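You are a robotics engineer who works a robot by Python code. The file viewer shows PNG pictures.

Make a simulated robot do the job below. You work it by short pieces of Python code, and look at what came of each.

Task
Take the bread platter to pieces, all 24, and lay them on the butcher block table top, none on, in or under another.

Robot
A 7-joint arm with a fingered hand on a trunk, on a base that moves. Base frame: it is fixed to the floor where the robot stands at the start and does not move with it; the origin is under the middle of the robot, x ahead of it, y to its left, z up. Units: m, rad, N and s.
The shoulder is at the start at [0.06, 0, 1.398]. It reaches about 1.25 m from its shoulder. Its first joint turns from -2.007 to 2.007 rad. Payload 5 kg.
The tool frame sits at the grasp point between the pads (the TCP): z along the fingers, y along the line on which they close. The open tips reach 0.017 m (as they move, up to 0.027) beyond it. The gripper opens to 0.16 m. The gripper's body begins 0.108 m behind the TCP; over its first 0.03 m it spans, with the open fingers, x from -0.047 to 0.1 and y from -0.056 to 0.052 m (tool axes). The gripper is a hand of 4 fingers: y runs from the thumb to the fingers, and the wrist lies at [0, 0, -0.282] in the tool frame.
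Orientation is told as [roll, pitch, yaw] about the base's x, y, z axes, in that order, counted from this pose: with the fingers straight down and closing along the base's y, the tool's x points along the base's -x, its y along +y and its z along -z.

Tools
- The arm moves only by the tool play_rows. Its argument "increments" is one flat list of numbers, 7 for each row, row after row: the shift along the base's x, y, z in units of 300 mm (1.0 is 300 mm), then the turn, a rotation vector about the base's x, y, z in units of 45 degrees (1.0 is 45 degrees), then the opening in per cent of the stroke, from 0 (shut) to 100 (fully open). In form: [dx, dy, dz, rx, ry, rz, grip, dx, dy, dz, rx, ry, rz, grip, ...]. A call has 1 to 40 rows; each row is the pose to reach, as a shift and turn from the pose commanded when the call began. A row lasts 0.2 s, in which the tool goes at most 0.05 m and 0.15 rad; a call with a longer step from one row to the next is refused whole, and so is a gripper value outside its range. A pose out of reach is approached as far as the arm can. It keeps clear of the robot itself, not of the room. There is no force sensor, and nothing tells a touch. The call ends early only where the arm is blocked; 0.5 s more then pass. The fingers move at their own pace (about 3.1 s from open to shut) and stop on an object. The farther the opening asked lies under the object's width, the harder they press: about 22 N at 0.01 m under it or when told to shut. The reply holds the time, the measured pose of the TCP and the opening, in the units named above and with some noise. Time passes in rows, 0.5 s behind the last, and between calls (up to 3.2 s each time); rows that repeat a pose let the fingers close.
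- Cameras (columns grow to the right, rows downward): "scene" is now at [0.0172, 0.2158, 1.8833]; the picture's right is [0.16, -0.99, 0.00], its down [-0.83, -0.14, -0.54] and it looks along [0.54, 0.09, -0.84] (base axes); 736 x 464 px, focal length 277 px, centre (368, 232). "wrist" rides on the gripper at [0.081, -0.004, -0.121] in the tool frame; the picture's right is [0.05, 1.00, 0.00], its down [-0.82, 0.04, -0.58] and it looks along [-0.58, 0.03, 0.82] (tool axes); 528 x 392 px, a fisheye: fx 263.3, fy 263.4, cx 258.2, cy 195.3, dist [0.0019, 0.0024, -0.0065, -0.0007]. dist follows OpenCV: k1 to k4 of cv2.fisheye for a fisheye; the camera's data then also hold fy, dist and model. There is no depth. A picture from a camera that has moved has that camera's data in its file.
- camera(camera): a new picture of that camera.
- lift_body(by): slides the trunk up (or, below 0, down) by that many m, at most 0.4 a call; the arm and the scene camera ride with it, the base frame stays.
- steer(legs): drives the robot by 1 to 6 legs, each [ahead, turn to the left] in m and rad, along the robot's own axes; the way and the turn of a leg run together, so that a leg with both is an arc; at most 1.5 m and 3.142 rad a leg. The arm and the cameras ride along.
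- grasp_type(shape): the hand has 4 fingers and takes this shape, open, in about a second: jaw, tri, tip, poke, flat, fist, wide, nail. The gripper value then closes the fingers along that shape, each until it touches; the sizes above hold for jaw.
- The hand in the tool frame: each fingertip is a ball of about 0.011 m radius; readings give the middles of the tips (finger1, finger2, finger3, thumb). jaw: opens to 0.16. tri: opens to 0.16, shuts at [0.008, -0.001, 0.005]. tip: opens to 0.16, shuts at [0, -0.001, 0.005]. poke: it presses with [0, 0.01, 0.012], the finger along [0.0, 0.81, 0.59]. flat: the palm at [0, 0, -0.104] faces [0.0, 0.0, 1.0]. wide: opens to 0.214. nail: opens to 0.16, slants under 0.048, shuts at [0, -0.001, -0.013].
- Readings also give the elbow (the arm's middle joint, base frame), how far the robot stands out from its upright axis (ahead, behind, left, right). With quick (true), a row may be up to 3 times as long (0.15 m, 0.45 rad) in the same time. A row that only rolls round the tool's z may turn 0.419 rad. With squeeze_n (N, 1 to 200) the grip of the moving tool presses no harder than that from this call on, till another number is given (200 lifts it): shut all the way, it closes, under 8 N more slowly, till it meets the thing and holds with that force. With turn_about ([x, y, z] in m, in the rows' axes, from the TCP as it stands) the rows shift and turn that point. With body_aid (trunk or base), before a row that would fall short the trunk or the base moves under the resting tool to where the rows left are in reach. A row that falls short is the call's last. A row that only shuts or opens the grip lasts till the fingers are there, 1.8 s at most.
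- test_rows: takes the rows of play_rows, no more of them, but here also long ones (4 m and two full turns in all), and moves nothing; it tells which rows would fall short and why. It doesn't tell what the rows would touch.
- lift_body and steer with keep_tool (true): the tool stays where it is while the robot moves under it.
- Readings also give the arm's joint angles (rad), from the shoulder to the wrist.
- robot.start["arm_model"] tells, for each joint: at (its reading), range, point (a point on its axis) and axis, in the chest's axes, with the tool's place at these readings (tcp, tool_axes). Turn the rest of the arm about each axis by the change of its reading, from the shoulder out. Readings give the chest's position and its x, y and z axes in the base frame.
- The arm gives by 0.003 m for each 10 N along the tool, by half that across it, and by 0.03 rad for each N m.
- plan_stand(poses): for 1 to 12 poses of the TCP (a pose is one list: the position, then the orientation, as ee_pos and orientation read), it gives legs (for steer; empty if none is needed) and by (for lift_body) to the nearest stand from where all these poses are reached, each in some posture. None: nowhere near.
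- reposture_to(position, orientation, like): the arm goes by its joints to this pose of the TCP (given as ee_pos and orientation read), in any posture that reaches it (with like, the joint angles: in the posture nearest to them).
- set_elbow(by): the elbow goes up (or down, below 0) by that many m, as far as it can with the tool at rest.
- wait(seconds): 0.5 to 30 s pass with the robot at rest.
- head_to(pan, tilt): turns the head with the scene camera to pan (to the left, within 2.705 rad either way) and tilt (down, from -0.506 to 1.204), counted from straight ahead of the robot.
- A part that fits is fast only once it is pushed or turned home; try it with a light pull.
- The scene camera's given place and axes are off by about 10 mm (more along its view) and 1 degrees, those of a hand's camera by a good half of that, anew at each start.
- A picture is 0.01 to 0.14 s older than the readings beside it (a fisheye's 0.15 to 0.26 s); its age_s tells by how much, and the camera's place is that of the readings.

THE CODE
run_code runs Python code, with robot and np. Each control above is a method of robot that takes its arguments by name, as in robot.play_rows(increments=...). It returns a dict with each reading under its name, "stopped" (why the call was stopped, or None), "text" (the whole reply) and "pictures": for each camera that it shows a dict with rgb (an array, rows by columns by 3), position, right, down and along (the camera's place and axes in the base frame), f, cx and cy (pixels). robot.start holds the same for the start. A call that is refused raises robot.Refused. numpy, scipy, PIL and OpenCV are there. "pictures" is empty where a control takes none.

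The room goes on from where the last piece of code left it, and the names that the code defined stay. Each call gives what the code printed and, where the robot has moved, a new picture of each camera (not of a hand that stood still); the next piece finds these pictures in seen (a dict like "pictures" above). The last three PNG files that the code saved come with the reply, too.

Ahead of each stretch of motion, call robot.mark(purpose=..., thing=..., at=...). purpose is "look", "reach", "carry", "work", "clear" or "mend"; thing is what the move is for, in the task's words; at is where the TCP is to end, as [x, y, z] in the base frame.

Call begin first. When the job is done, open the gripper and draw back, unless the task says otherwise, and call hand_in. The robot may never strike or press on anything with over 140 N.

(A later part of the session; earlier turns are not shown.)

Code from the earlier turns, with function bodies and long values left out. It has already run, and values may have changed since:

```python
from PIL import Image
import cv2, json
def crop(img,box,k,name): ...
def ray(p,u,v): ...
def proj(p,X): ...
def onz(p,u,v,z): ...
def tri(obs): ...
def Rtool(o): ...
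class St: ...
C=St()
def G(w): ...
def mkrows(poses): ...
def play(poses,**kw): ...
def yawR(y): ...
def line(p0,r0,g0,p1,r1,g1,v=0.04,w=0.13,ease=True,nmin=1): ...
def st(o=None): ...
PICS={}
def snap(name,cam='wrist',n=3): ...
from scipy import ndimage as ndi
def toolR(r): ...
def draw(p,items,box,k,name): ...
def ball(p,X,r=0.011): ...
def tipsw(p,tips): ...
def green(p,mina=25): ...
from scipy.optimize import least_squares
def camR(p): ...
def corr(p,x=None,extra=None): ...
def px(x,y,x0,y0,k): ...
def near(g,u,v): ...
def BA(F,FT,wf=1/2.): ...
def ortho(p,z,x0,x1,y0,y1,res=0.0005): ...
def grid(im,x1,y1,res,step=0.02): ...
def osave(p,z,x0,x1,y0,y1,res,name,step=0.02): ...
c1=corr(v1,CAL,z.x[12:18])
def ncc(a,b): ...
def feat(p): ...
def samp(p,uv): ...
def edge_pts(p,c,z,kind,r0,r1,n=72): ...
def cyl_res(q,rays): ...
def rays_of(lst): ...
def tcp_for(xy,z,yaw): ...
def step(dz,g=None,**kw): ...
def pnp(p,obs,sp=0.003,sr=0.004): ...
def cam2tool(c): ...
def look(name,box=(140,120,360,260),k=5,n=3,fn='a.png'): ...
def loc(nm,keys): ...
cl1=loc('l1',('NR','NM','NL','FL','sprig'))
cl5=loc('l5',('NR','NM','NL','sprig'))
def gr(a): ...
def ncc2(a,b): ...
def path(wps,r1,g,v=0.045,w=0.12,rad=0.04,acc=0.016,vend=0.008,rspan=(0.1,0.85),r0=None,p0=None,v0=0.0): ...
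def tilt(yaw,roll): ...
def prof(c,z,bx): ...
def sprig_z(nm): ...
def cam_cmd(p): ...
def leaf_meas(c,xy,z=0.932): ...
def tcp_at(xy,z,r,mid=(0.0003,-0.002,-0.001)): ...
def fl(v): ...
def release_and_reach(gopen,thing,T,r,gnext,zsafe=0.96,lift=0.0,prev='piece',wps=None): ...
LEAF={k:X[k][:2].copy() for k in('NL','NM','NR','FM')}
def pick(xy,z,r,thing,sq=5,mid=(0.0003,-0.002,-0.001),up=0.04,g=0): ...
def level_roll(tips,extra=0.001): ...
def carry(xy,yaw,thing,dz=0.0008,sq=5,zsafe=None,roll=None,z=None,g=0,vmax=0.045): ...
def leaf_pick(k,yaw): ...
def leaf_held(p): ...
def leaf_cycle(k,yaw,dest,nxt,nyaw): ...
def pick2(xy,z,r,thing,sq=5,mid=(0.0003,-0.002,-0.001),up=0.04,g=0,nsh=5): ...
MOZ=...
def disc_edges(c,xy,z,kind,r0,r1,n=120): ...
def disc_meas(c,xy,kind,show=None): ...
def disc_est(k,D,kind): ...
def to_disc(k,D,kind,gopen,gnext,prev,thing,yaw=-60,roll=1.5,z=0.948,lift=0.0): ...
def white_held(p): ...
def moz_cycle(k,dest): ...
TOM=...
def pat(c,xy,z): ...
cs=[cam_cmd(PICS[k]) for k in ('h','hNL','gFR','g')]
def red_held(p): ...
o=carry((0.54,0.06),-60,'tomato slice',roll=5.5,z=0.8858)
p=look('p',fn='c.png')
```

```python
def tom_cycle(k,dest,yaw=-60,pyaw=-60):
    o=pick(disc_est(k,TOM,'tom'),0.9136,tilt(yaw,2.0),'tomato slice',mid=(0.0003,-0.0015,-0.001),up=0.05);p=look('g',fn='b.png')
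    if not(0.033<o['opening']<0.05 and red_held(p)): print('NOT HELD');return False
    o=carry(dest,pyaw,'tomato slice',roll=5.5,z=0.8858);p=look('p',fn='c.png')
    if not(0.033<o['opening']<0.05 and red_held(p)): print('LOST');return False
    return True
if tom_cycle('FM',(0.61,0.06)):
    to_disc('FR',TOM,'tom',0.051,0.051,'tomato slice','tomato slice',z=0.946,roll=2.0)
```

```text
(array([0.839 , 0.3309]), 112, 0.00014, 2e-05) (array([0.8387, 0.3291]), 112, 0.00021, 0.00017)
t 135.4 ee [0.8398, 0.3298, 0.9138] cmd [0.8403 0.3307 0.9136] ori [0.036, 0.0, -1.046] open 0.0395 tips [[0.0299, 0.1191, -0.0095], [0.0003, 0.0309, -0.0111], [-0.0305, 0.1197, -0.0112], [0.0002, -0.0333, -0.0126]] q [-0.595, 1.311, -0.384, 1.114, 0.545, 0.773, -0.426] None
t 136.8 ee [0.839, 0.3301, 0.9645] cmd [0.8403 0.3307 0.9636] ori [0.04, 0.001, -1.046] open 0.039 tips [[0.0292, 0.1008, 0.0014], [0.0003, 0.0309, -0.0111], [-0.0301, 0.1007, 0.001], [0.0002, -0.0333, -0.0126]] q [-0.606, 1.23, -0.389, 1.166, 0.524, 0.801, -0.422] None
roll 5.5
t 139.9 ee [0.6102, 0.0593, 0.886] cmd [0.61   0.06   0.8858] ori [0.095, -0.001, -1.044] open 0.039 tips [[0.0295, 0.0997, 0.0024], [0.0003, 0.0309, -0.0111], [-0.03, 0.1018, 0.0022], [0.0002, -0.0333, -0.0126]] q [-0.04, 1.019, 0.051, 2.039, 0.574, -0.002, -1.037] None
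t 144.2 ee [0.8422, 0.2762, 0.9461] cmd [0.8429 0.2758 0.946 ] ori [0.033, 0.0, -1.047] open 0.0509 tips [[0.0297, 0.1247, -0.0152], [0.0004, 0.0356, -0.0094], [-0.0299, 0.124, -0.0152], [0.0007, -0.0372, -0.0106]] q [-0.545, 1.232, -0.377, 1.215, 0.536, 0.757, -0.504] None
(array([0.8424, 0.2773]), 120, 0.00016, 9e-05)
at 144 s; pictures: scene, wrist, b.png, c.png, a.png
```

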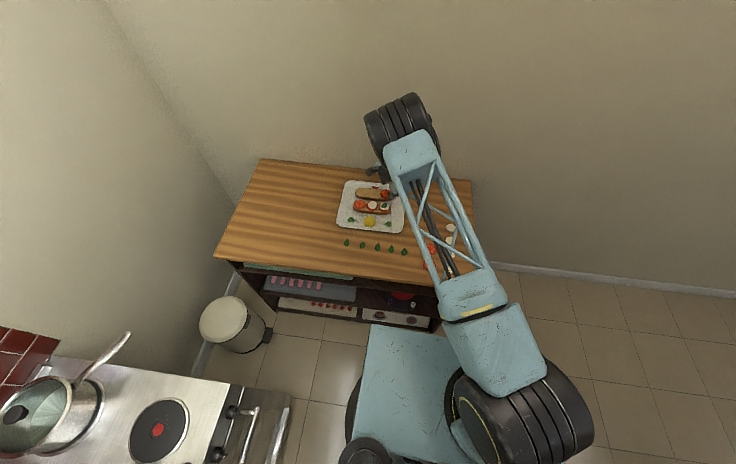

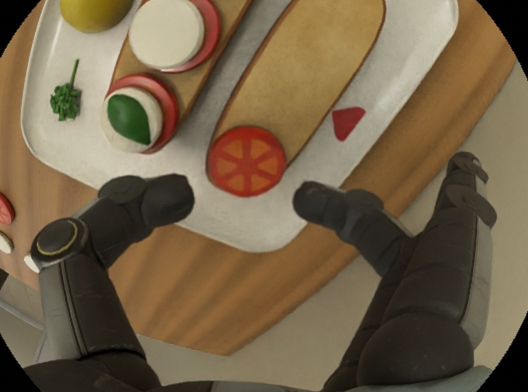

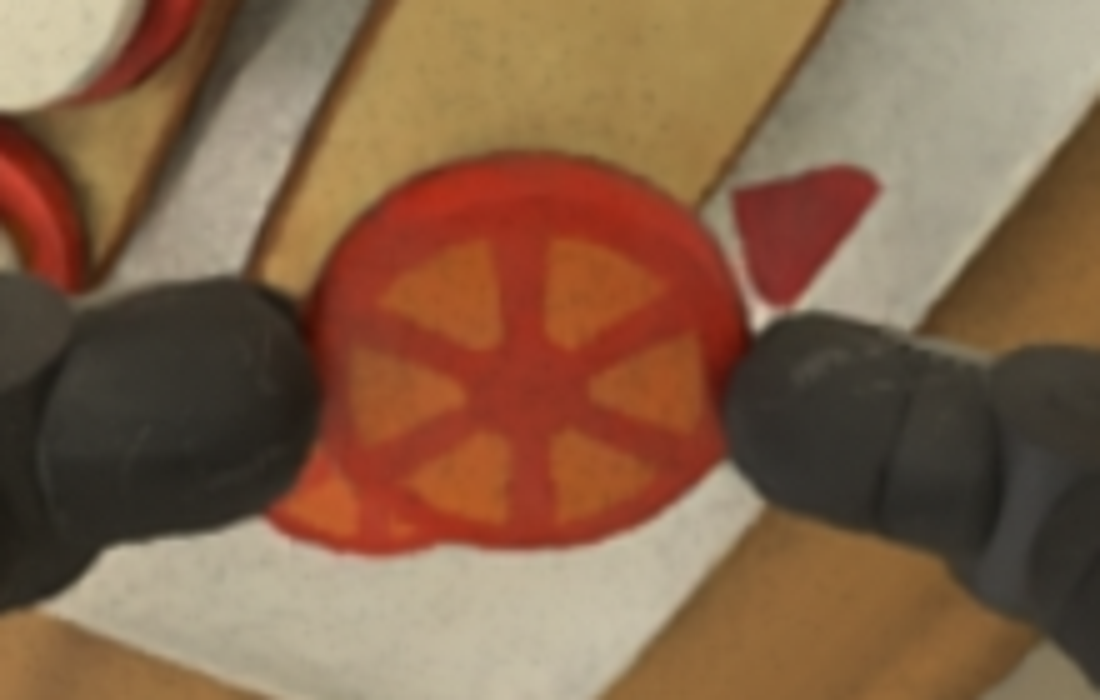

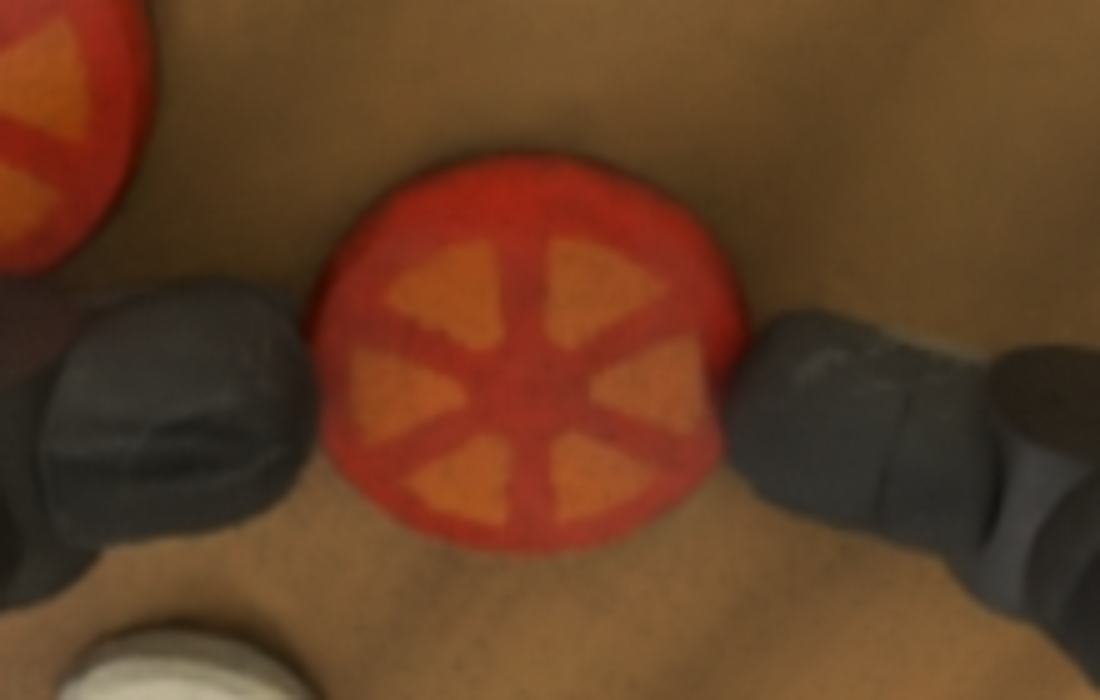

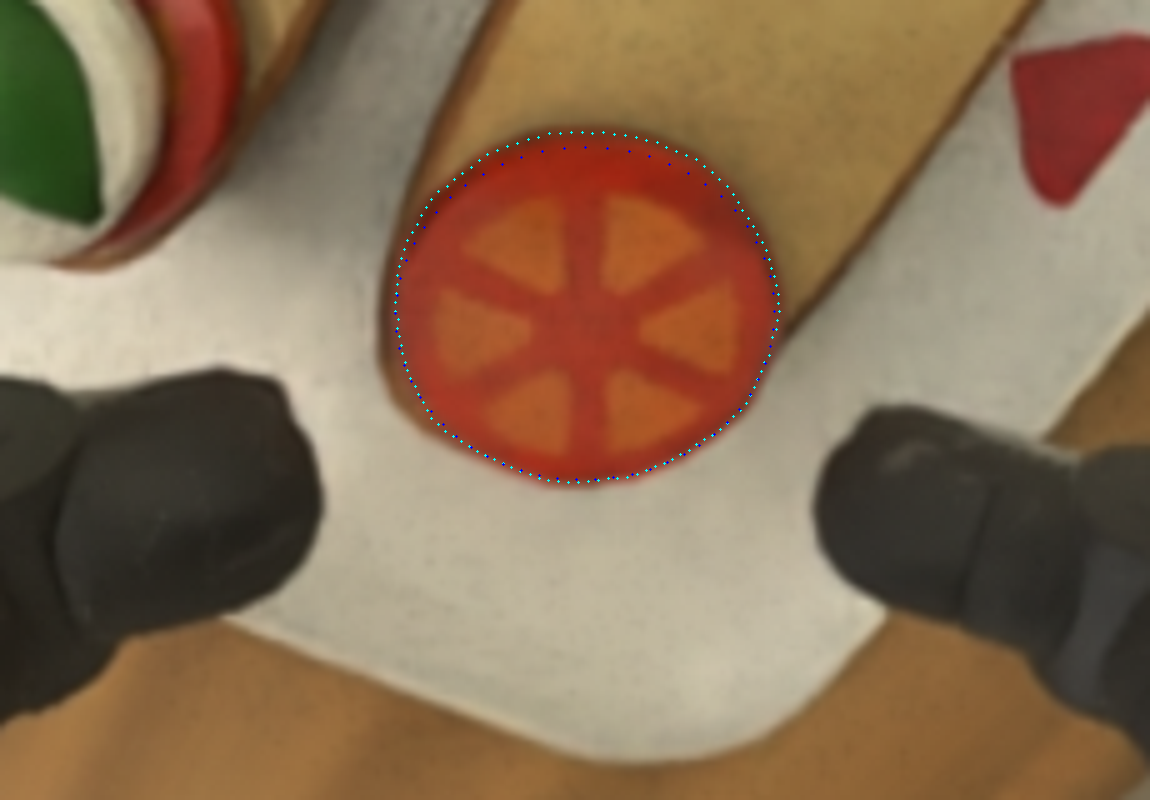

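```python
if tom_cycle('FR',(0.68,0.06)):
    to_disc('NL',TOM,'tom',0.051,0.051,'tomato slice','tomato slice',z=0.946,roll=3.5)
```

```text
(array([0.8424, 0.2773]), 120, 0.00016, 9e-05) (array([0.8406, 0.2766]), 120, 0.00019, 4e-05)
t 146.5 ee [0.8429, 0.2769, 0.9142] cmd [0.8432 0.2775 0.9136] ori [0.033, 0.0, -1.047] open 0.0396 tips [[0.0306, 0.1107, -0.0043], [0.0, 0.0295, -0.0115], [-0.0295, 0.112, -0.0047], [0.0002, -0.0344, -0.0136]] q [-0.543, 1.285, -0.375, 1.182, 0.555, 0.738, -0.51] None
t 147.9 ee [0.8431, 0.2788, 0.9629] cmd [0.8432 0.2775 0.9636] ori [0.036, 0.0, -1.047] open 0.0381 tips [[0.0294, 0.1014, 0.0023], [0.0002, 0.0297, -0.011], [-0.0298, 0.1005, 0.0017], [0.0002, -0.0344, -0.0136]] q [-0.552, 1.206, -0.384, 1.227, 0.532, 0.771, -0.503] None
roll 5.5
t 150.4 ee [0.6798, 0.0599, 0.8844] cmd [0.68   0.06   0.8858] ori [0.094, 0.0, -1.045] open 0.038 tips [[0.0294, 0.1014, 0.0023], [0.0002, 0.0297, -0.0104], [-0.0298, 0.1005, 0.0017], [0.0002, -0.0344, -0.0136]] q [-0.131, 1.056, -0.065, 1.866, 0.618, 0.164, -1.033] None
t 154.6 ee [0.7621, 0.3795, 0.9471] cmd [0.7632 0.3796 0.946 ] ori [0.061, 0.001, -1.049] open 0.051 tips [[0.0298, 0.1243, -0.0153], [0.0005, 0.0356, -0.0083], [-0.0303, 0.1242, -0.015], [0.0005, -0.0389, -0.0113]] q [-0.733, 1.175, -0.391, 1.367, 0.613, 0.656, -0.429] None
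(array([0.7626, 0.3822]), 114, 0.00017, 2e-05)
at 155 s; pictures: scene, wrist, b.png, c.png, a.png
```

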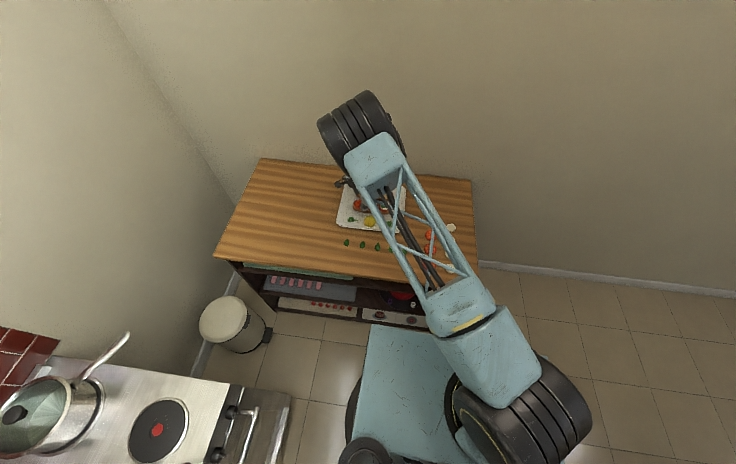

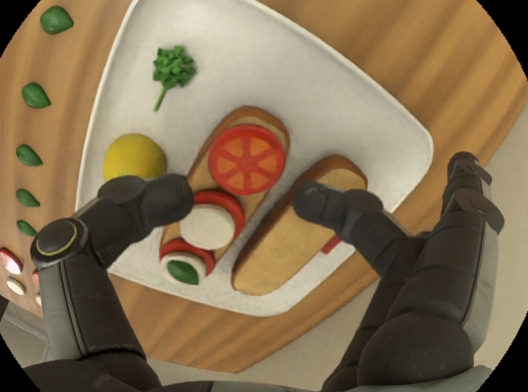

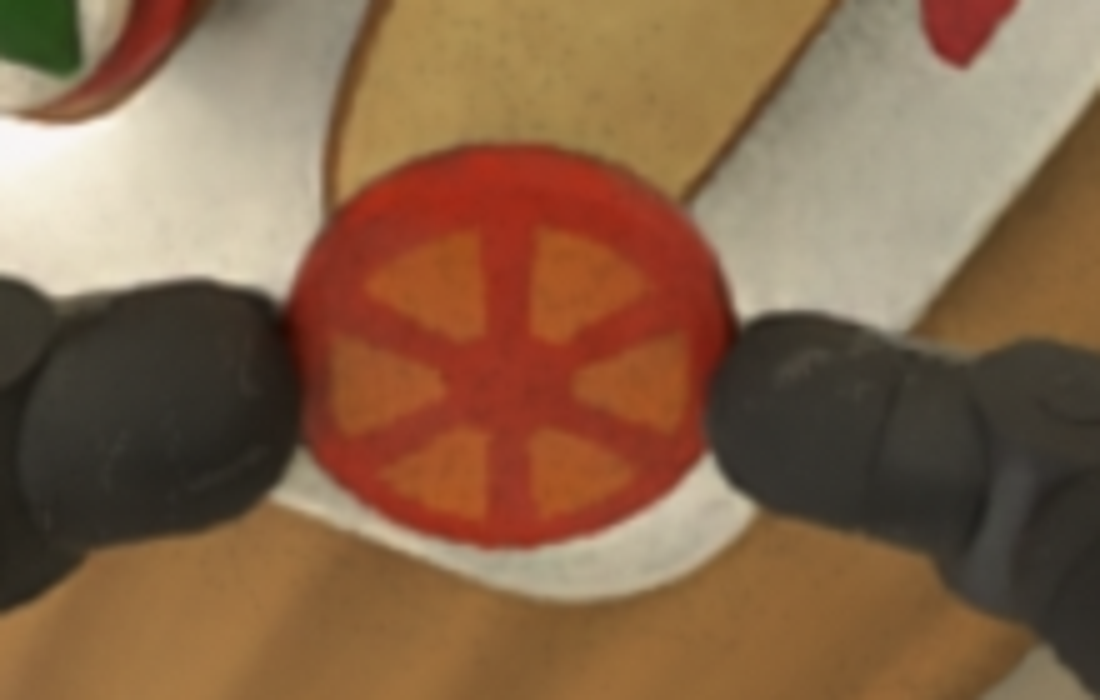

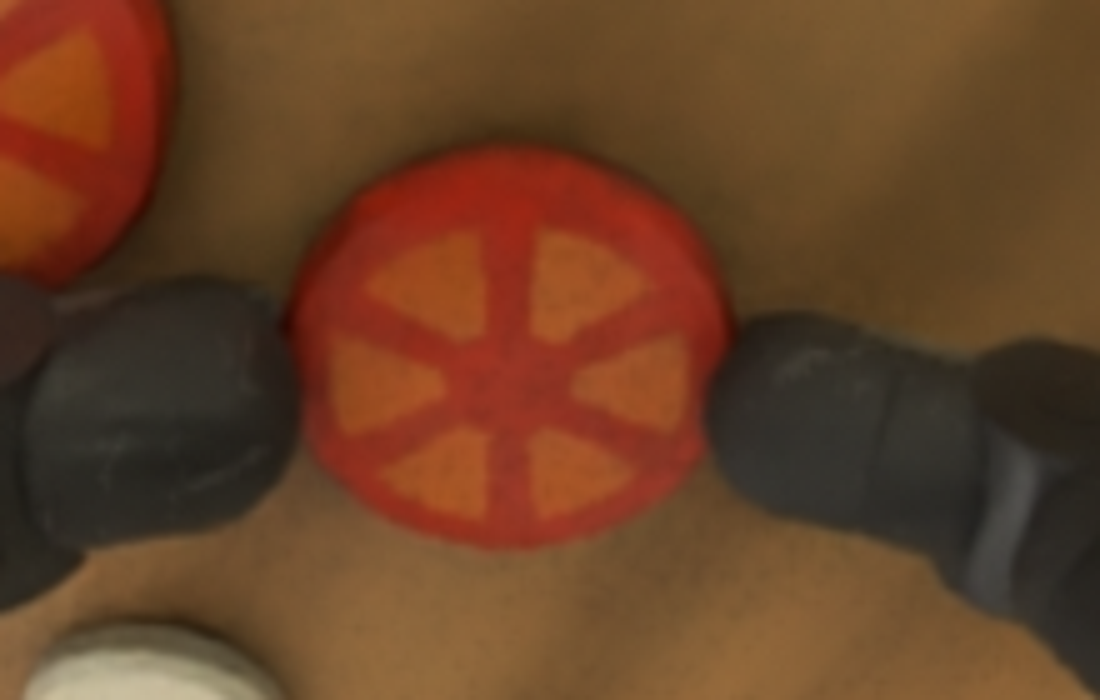

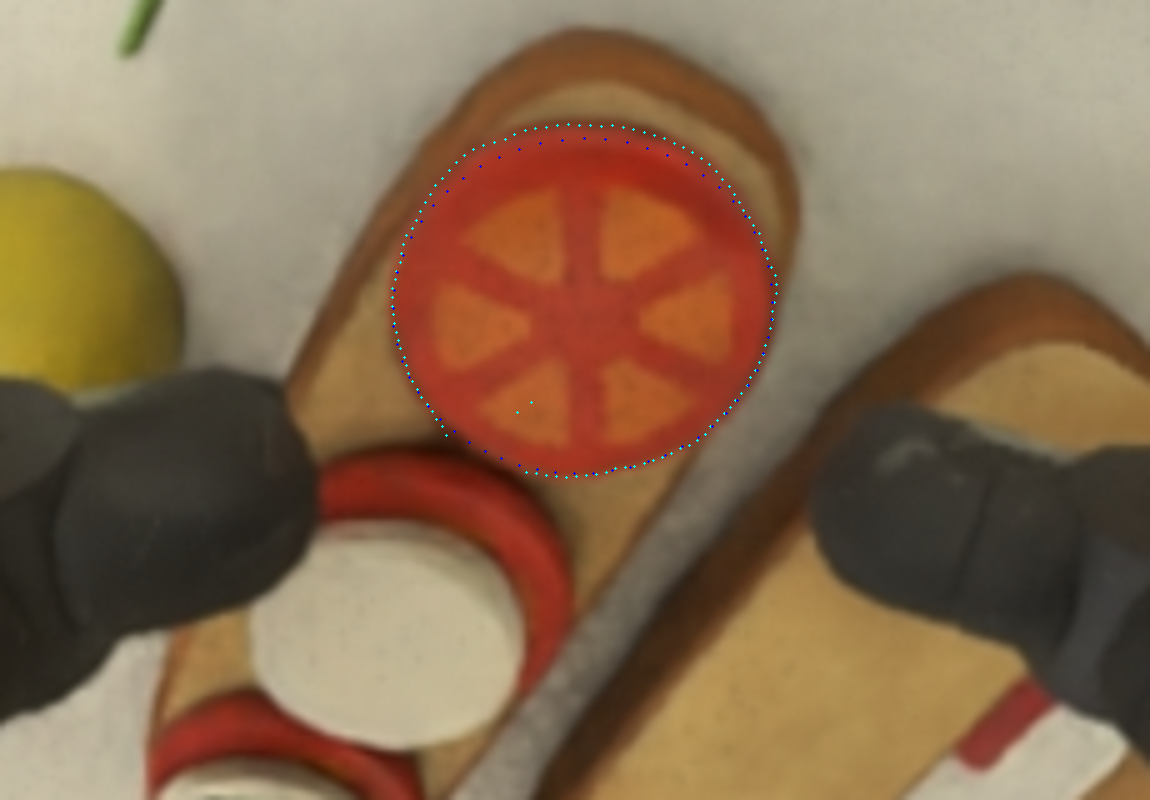

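```python
def tom_cycle(k,dest,yaw=-60,pyaw=-60,sq=3.5):
    o=pick(disc_est(k,TOM,'tom'),0.9138,tilt(yaw,3.5),'tomato slice',mid=(0.0003,-0.0015,-0.001),up=0.05,sq=sq);p=look('g',fn='b.png')
    if not(0.033<o['opening']<0.05 and red_held(p)): print('NOT HELD');return False
    o=carry(dest,pyaw,'tomato slice',roll=5.5,z=0.8852,sq=sq);p=look('p',fn='c.png')
    if not(0.033<o['opening']<0.05 and red_held(p)): print('LOST');return False
    return True
if tom_cycle('NL',(0.75,0.06)):
    rL=tilt(-28,0.8)
    o=release_and_reach(G(0.051),'basil leaf',tcp_at(LEAF['NR'],0.945,rL),rL,G(0.030),prev='tomato slice')
    p=look('h');print(leaf_meas(cam_cmd(p),LEAF['NR']),leaf_meas(corr(p),LEAF['NR']))
```

```text
(array([0.7626, 0.3822]), 114, 0.00017, 2e-05) (array([0.7609, 0.3833]), 114, 0.0002, -0.0001)
t 156.9 ee [0.7618, 0.3828, 0.9141] cmd [0.7634 0.3832 0.9138] ori [0.063, 0.003, -1.049] open 0.0404 tips [[0.0302, 0.114, -0.0063], [-0.0001, 0.0319, -0.0105], [-0.0298, 0.1137, -0.0062], [0.0001, -0.0316, -0.0144]] q [-0.723, 1.225, -0.372, 1.335, 0.614, 0.632, -0.426] None
t 158.4 ee [0.763, 0.3822, 0.964] cmd [0.7634 0.3832 0.9638] ori [0.063, 0.003, -1.049] open 0.0404 tips [[0.0293, 0.1083, -0.0021], [-0.0001, 0.0319, -0.0105], [-0.0293, 0.1083, -0.0011], [0.0001, -0.0316, -0.0144]] q [-0.745, 1.154, -0.407, 1.375, 0.62, 0.674, -0.431] None
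roll 5.5
t 161.6 ee [0.7498, 0.0607, 0.8863] cmd [0.75   0.06   0.8852] ori [0.099, 0.001, -1.046] open 0.0404 tips [[0.0293, 0.1083, -0.0021], [-0.0001, 0.0319, -0.0105], [-0.0293, 0.1083, -0.0011], [0.0001, -0.0316, -0.0144]] q [-0.206, 1.117, -0.182, 1.679, 0.675, 0.328, -1.031] None
t 165.7 ee [0.7648, 0.2749, 0.9446] cmd [0.7658 0.2744 0.945 ] ori [0.01, -0.003, -0.491] open 0.0294 tips [[0.0302, 0.124, -0.0154], [0.0004, 0.0246, -0.0117], [-0.0296, 0.1252, -0.0145], [0.0007, -0.0271, -0.0138]] q [-0.534, 1.115, -0.251, 1.461, 0.412, 0.609, -1.002] None
(array([0.7655, 0.2726]), -27.530283407967232, array([0.0224, 0.0337])) (array([0.7659, 0.2717]), -27.595388966978767, array([0.0223, 0.0336]))
at 166 s; pictures: scene, wrist, b.png, c.png, a.png
```

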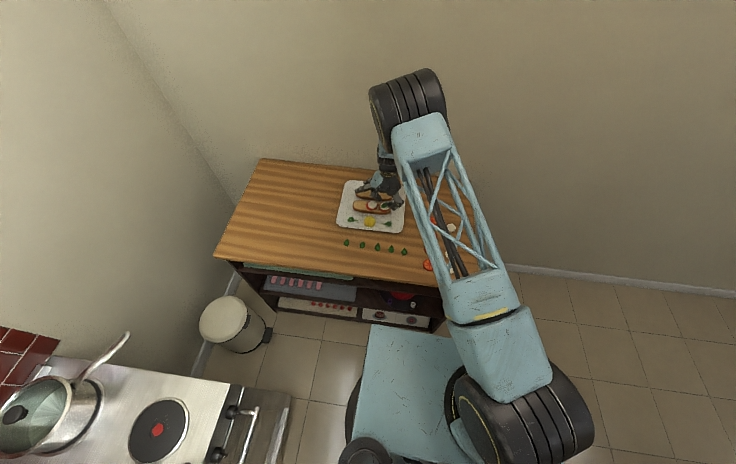

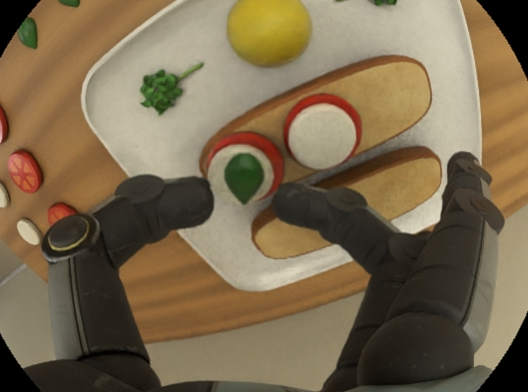

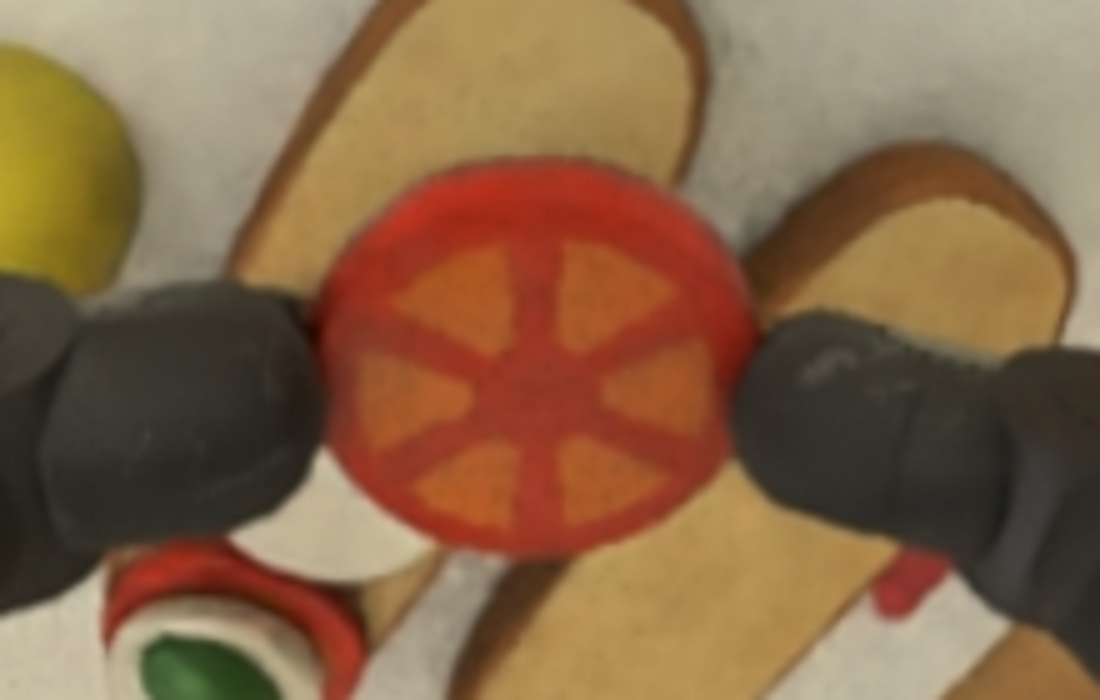

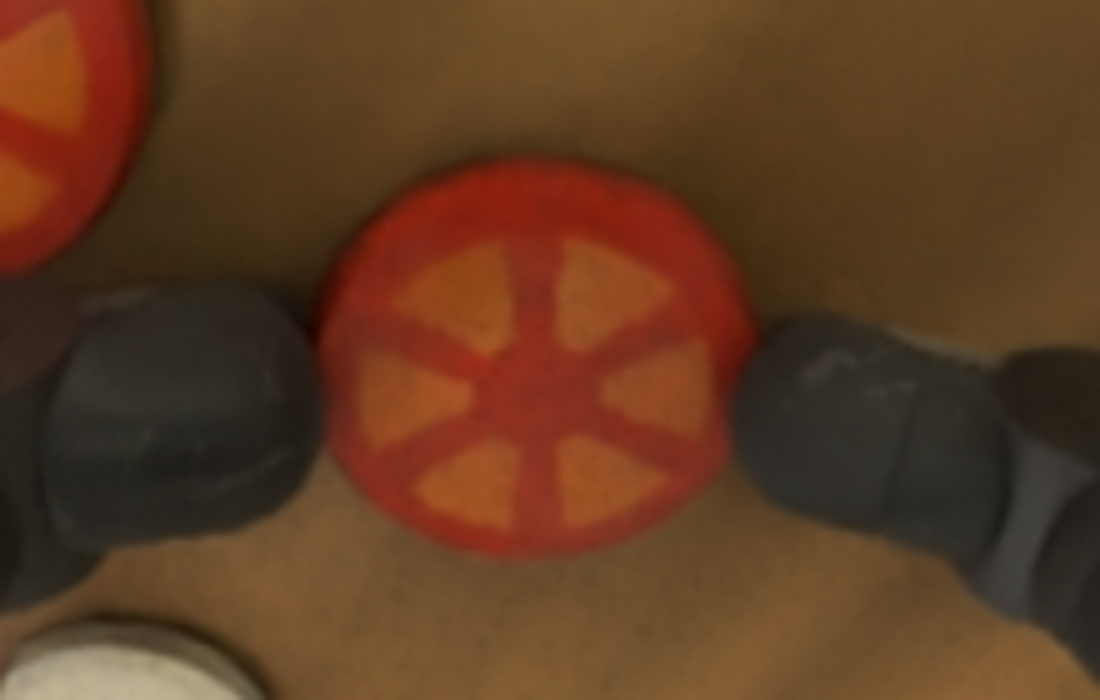

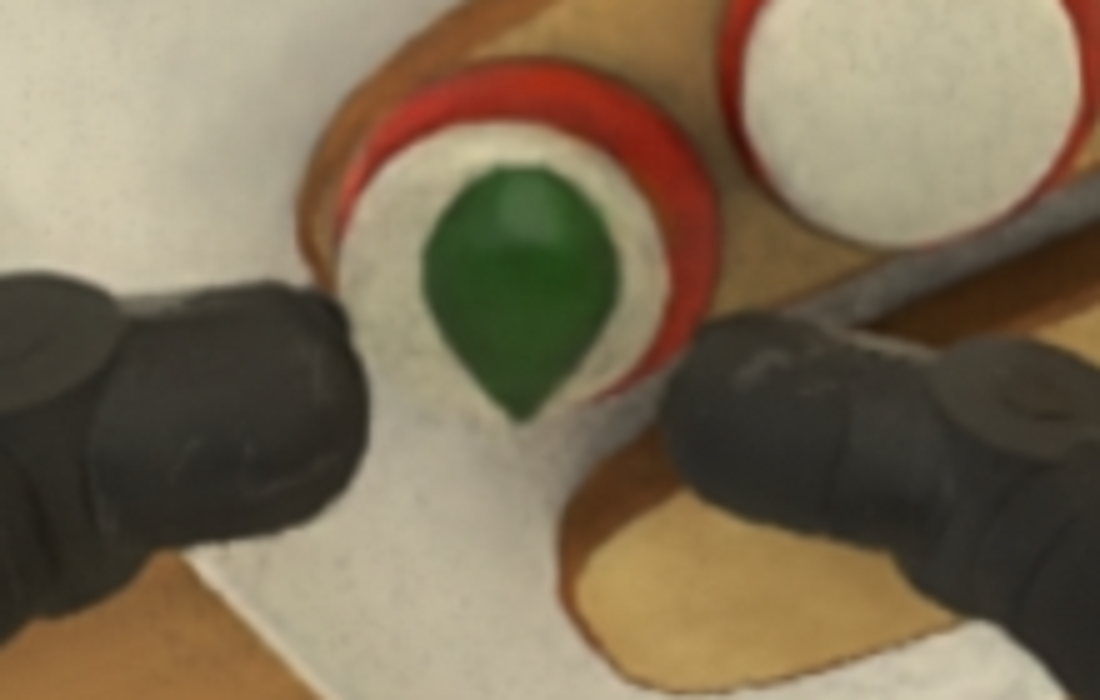

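```python
C.g=G(0.025)
m=np.array([0.7653,0.2724])-0.001*np.array([0.88,-0.47])-0.0005*np.array([0.47,0.88])
o=pick(m,0.9268,tilt(-28,1.0),'basil leaf');p=look('g');print(leaf_held(p))
```

```text
t 167.4 ee [0.7656, 0.2742, 0.9275] cmd [0.7654 0.2741 0.9268] ori [0.018, 0.001, -0.492] open 0.0208 tips [[0.0303, 0.1256, -0.0153], [0.0, 0.0217, -0.0121], [-0.0296, 0.1252, -0.0145], [0.0002, -0.0195, -0.0142]] q [-0.52, 1.141, -0.236, 1.449, 0.415, 0.592, -1.009] None
t 168.8 ee [0.7655, 0.2746, 0.9682] cmd [0.7654 0.2741 0.9668] ori [0.018, 0.003, -0.492] open 0.0171 tips [[0.0302, 0.1082, -0.0007], [-0.0001, 0.021, -0.0123], [-0.03, 0.1037, 0.0005], [-0.0001, -0.0187, -0.0142]] q [-0.525, 1.075, -0.243, 1.482, 0.396, 0.621, -0.998] None
True
at 169 s; pictures: scene, wrist, a.png
```

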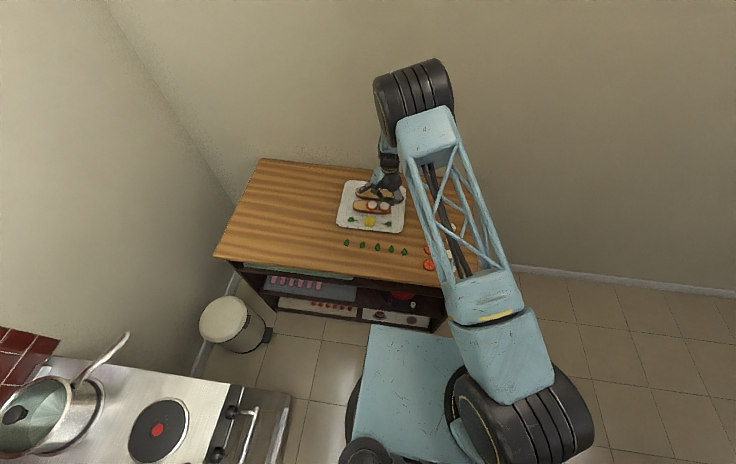

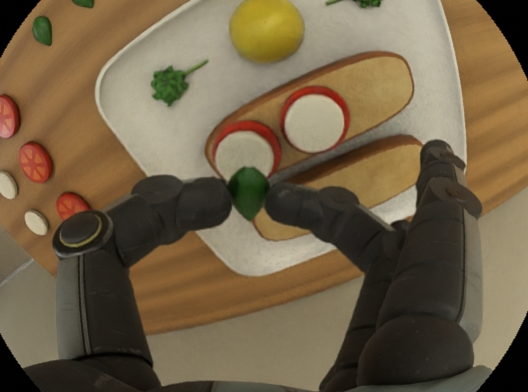

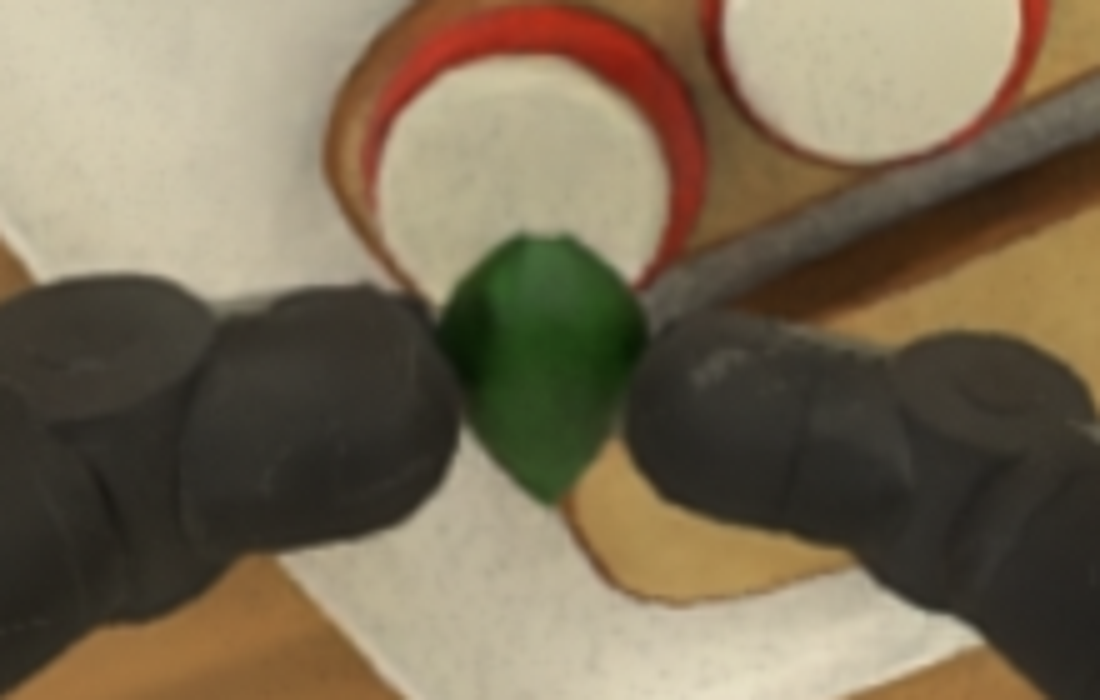

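```python
c=cam_cmd(PICS['g'])
for k in('NM','NR'):
    MOZ[k]=disc_meas(c,MOZ[k],'moz')[0];print(k,MOZ[k])
o=carry((0.58,0.46),0,'basil leaf',roll=7.5,z=0.882);p=look('p',fn='c.png')
if leaf_held(p): to_disc('NM',MOZ,'moz',0.031,0.047,'basil leaf','mozzarella slice',roll=3.0)
```

```text
NM [0.762 0.325]
NR [0.7659 0.2717]
roll 7.5
t 171.4 ee [0.5803, 0.4605, 0.8816] cmd [0.58  0.46  0.882] ori [0.129, 0.001, 0.0] open 0.0171 tips [[0.0297, 0.0991, 0.0023], [-0.0001, 0.021, -0.0123], [-0.03, 0.0997, 0.0022], [-0.0001, -0.0187, -0.0142]] q [-0.684, 1.119, -0.002, 1.663, 0.36, 0.298, -1.227] None
t 176.0 ee [0.7642, 0.325, 0.9479] cmd [0.7639 0.3258 0.948 ] ori [0.048, -0.003, -1.05] open 0.0481 tips [[0.0301, 0.1237, -0.0149], [-0.0004, 0.0346, -0.0128], [-0.0302, 0.1235, -0.0156], [0.0003, -0.036, -0.0142]] q [-0.681, 1.145, -0.389, 1.438, 0.625, 0.632, -0.518] None
(array([0.7625, 0.3276]), 120, 0.00022, -0.00015)
at 176 s; pictures: scene, wrist, c.png, a.png
```

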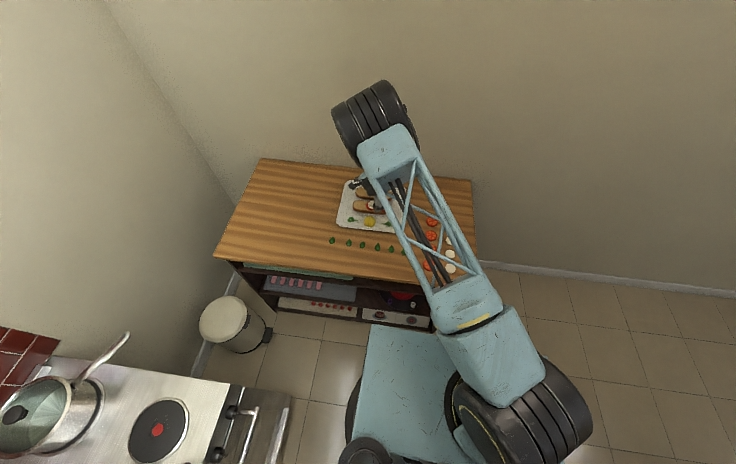

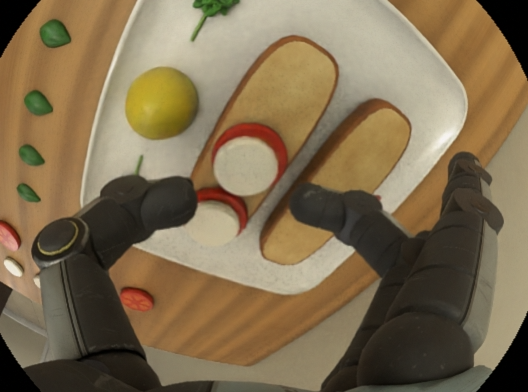

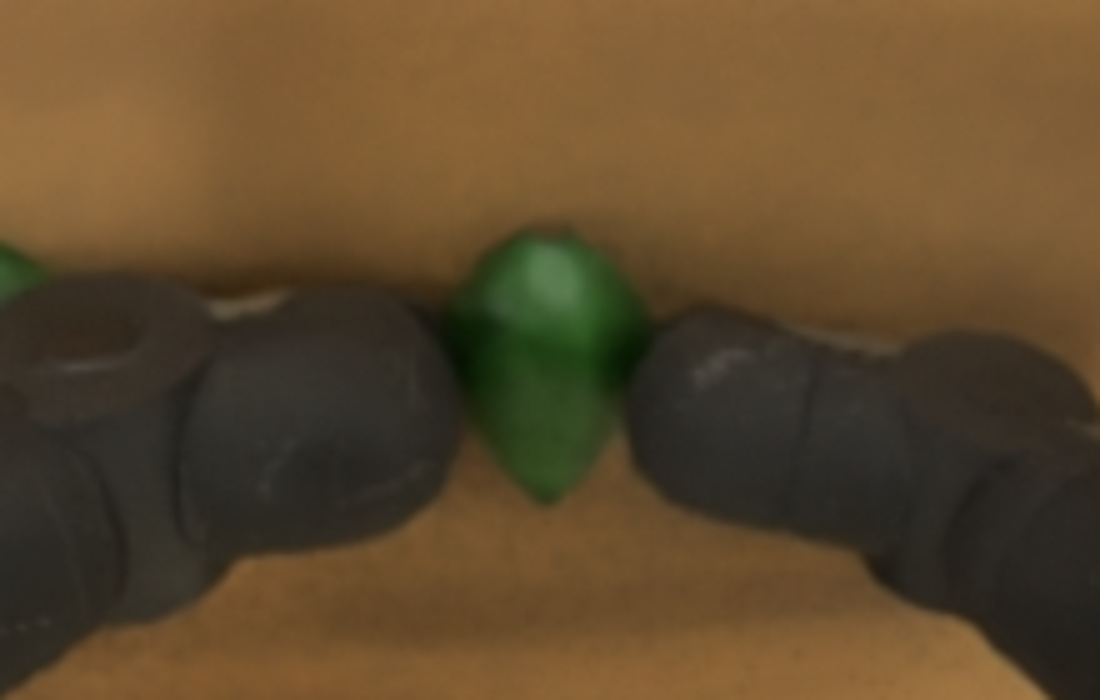

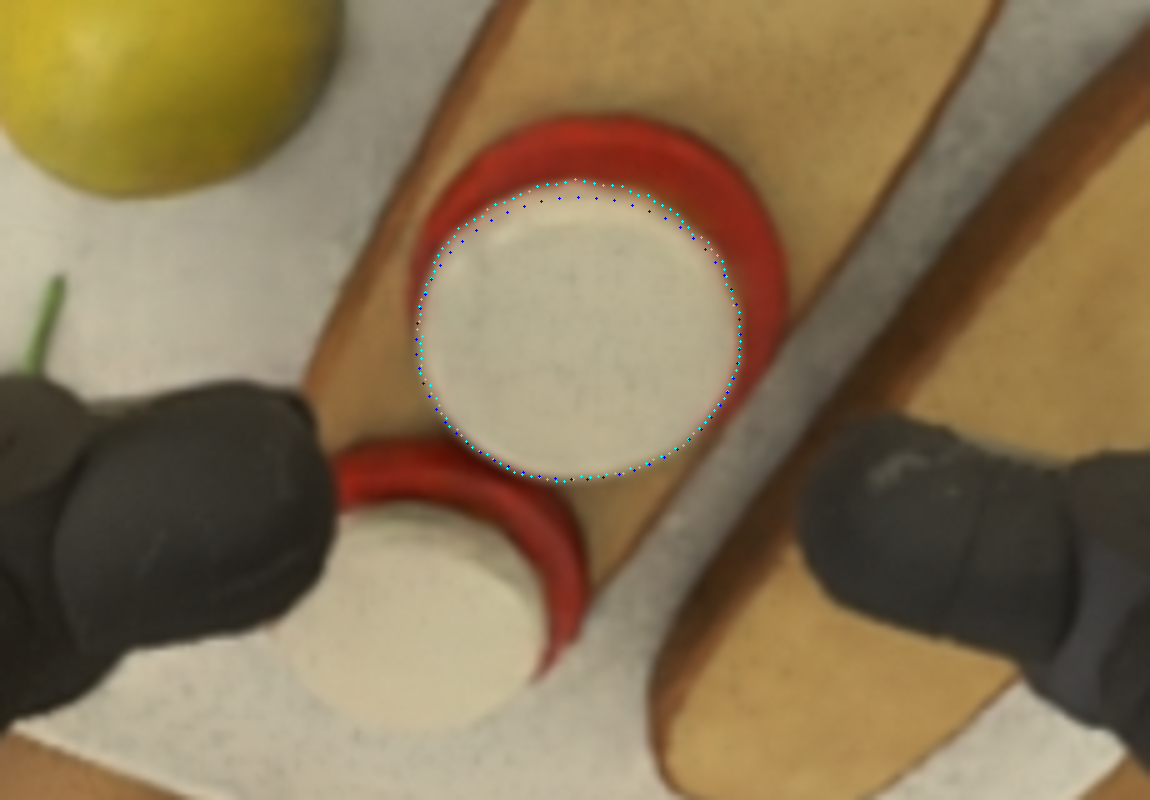

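```python
def lemon_pts(c):
    im=c['rgb'].astype(float)+1;m=(im[...,1]/im[...,0]>0.76)&(im[...,2]/im[...,0]<0.42)&(im[...,1]/im[...,0]<1.05)
    m=ndi.binary_fill_holes(ndi.binary_opening(m,iterations=1));L,n=ndi.label(m)
    u,v=proj(c,[0.694,0.32,0.9])[0];l=L[int(v),int(u)]
    cs,_=cv2.findContours((L==l).astype(np.uint8),cv2.RETR_EXTERNAL,cv2.CHAIN_APPROX_NONE);P=max(cs,key=len)[:,0,:].astype(float)
    d=P-P.mean(0);P=P+0.5*d/np.linalg.norm(d,axis=1)[:,None]
    return P[::3]
views=[c1,cam_cmd(PICS['h']),cam_cmd(PICS['g']),cl5,cl1,cam_cmd(PICS['gFR'])]
ims=[];l=[]
for c in views:
    try:
        P=lemon_pts(c);l.append((c,P));m=P.mean(0).astype(int)
        draw(c,[(P,(0,0,255))],(m[0]-55,m[1]-55,m[0]+55,m[1]+55),4,'t.png');ims.append(np.array(Image.open('t.png')))
    except Exception as e: print(e)
Image.fromarray(np.vstack([np.hstack(ims[:3]),np.hstack((ims[3:]+ims)[:3])])).save('a.png')
O,D=rays_of(l)
def lres(q):
    # upper half ellipsoid: centre q[:3], semi axes q[3:6]
    t=np.linspace(0,1,60)[None,:];zs=q[2]+q[5]*t*0.9999
    P=O[:,None,:2]+D[:,None,:2]*((zs-O[:,2:3])/D[:,2:3])[...,None]
    e=np.sqrt((((P-q[:2])/q[3:5])**2).sum(2)+t**2)
    return (e.min(1)-1)*0.025
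f=least_squares(lres,[0.694,0.32,0.888,0.025,0.027,0.025],loss='cauchy',f_scale=0.0007,x_scale=0.001);print(f.x,np.median(abs(f.fun)))
```

```text
[0.6939 0.3225 0.8903 0.0244 0.0248 0.0332] 0.0007882167900644874
at 176 s; pictures: t.png, a.png
```

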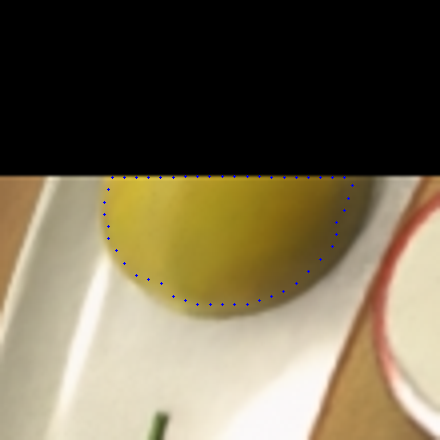

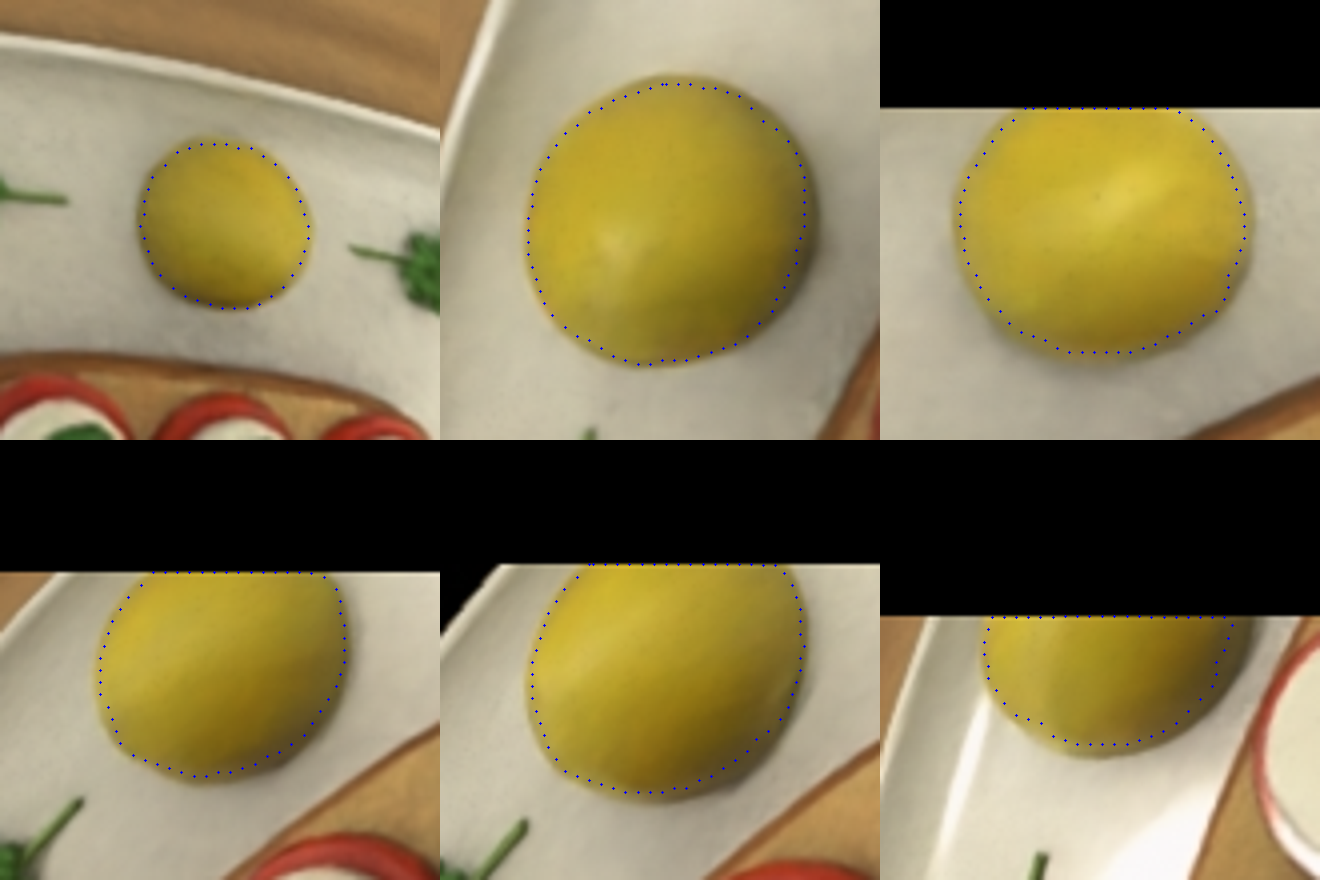

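```python
def moz_cycle(k,dest,sq=3.5):
    o=pick(disc_est(k,MOZ,'moz'),0.9222,tilt(-60,3.0),'mozzarella slice',mid=(0.0003,-0.0012,-0.001),up=0.044,sq=sq);p=look('g',fn='b.png')
    if not(0.025<o['opening']<0.042 and white_held(p)): print('NOT HELD');return False
    o=carry(dest,-60,'mozzarella slice',roll=5.0,z=0.8852,sq=sq);p=look('p',fn='c.png')
    if not(0.025<o['opening']<0.042 and white_held(p)): print('LOST');return False
    return True
if moz_cycle('NM',(0.80,-0.02)):
    to_disc('NR',MOZ,'moz',0.047,0.047,'mozzarella slice','mozzarella slice',roll=3.0)
```

```text
(array([0.7625, 0.3276]), 120, 0.00022, -0.00015) (array([0.7616, 0.3265]), 120, 0.00026, -0.00025)
t 178.5 ee [0.762, 0.3265, 0.923] cmd [0.7634 0.3275 0.9222] ori [0.049, -0.002, -1.048] open 0.0312 tips [[0.0302, 0.114, -0.0055], [-0.0006, 0.0247, -0.0123], [-0.0302, 0.1154, -0.0069], [-0.0001, -0.0298, -0.014]] q [-0.672, 1.183, -0.374, 1.419, 0.628, 0.607, -0.517] None
t 179.9 ee [0.7631, 0.3262, 0.9664] cmd [0.7634 0.3275 0.9662] ori [0.049, -0.002, -1.048] open 0.0307 tips [[0.0305, 0.1078, -0.0027], [-0.0006, 0.0247, -0.0123], [-0.0302, 0.109, -0.0028], [-0.0001, -0.0298, -0.014]] q [-0.688, 1.117, -0.396, 1.454, 0.616, 0.642, -0.511] None
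roll 5.0
t 183.1 ee [0.7998, -0.0201, 0.8859] cmd [ 0.8    -0.02    0.8852] ori [0.086, -0.005, -1.047] open 0.0306 tips [[0.0305, 0.1078, -0.0027], [-0.0006, 0.0247, -0.0123], [-0.0302, 0.109, -0.0028], [-0.0001, -0.0298, -0.014]] q [-0.124, 1.176, -0.243, 1.52, 0.628, 0.454, -1.056] None
t 187.4 ee [0.7671, 0.2717, 0.948] cmd [0.7678 0.2724 0.948 ] ori [0.051, -0.002, -1.047] open 0.0476 tips [[0.0294, 0.1241, -0.0155], [-0.0003, 0.0341, -0.0112], [-0.0305, 0.124, -0.0148], [-0.0003, -0.0371, -0.0142]] q [-0.609, 1.119, -0.37, 1.499, 0.627, 0.592, -0.602] None
(array([0.7657, 0.2739]), 77, 0.00012, 3e-05)
at 187 s; pictures: scene, wrist, b.png, c.png, a.png
```

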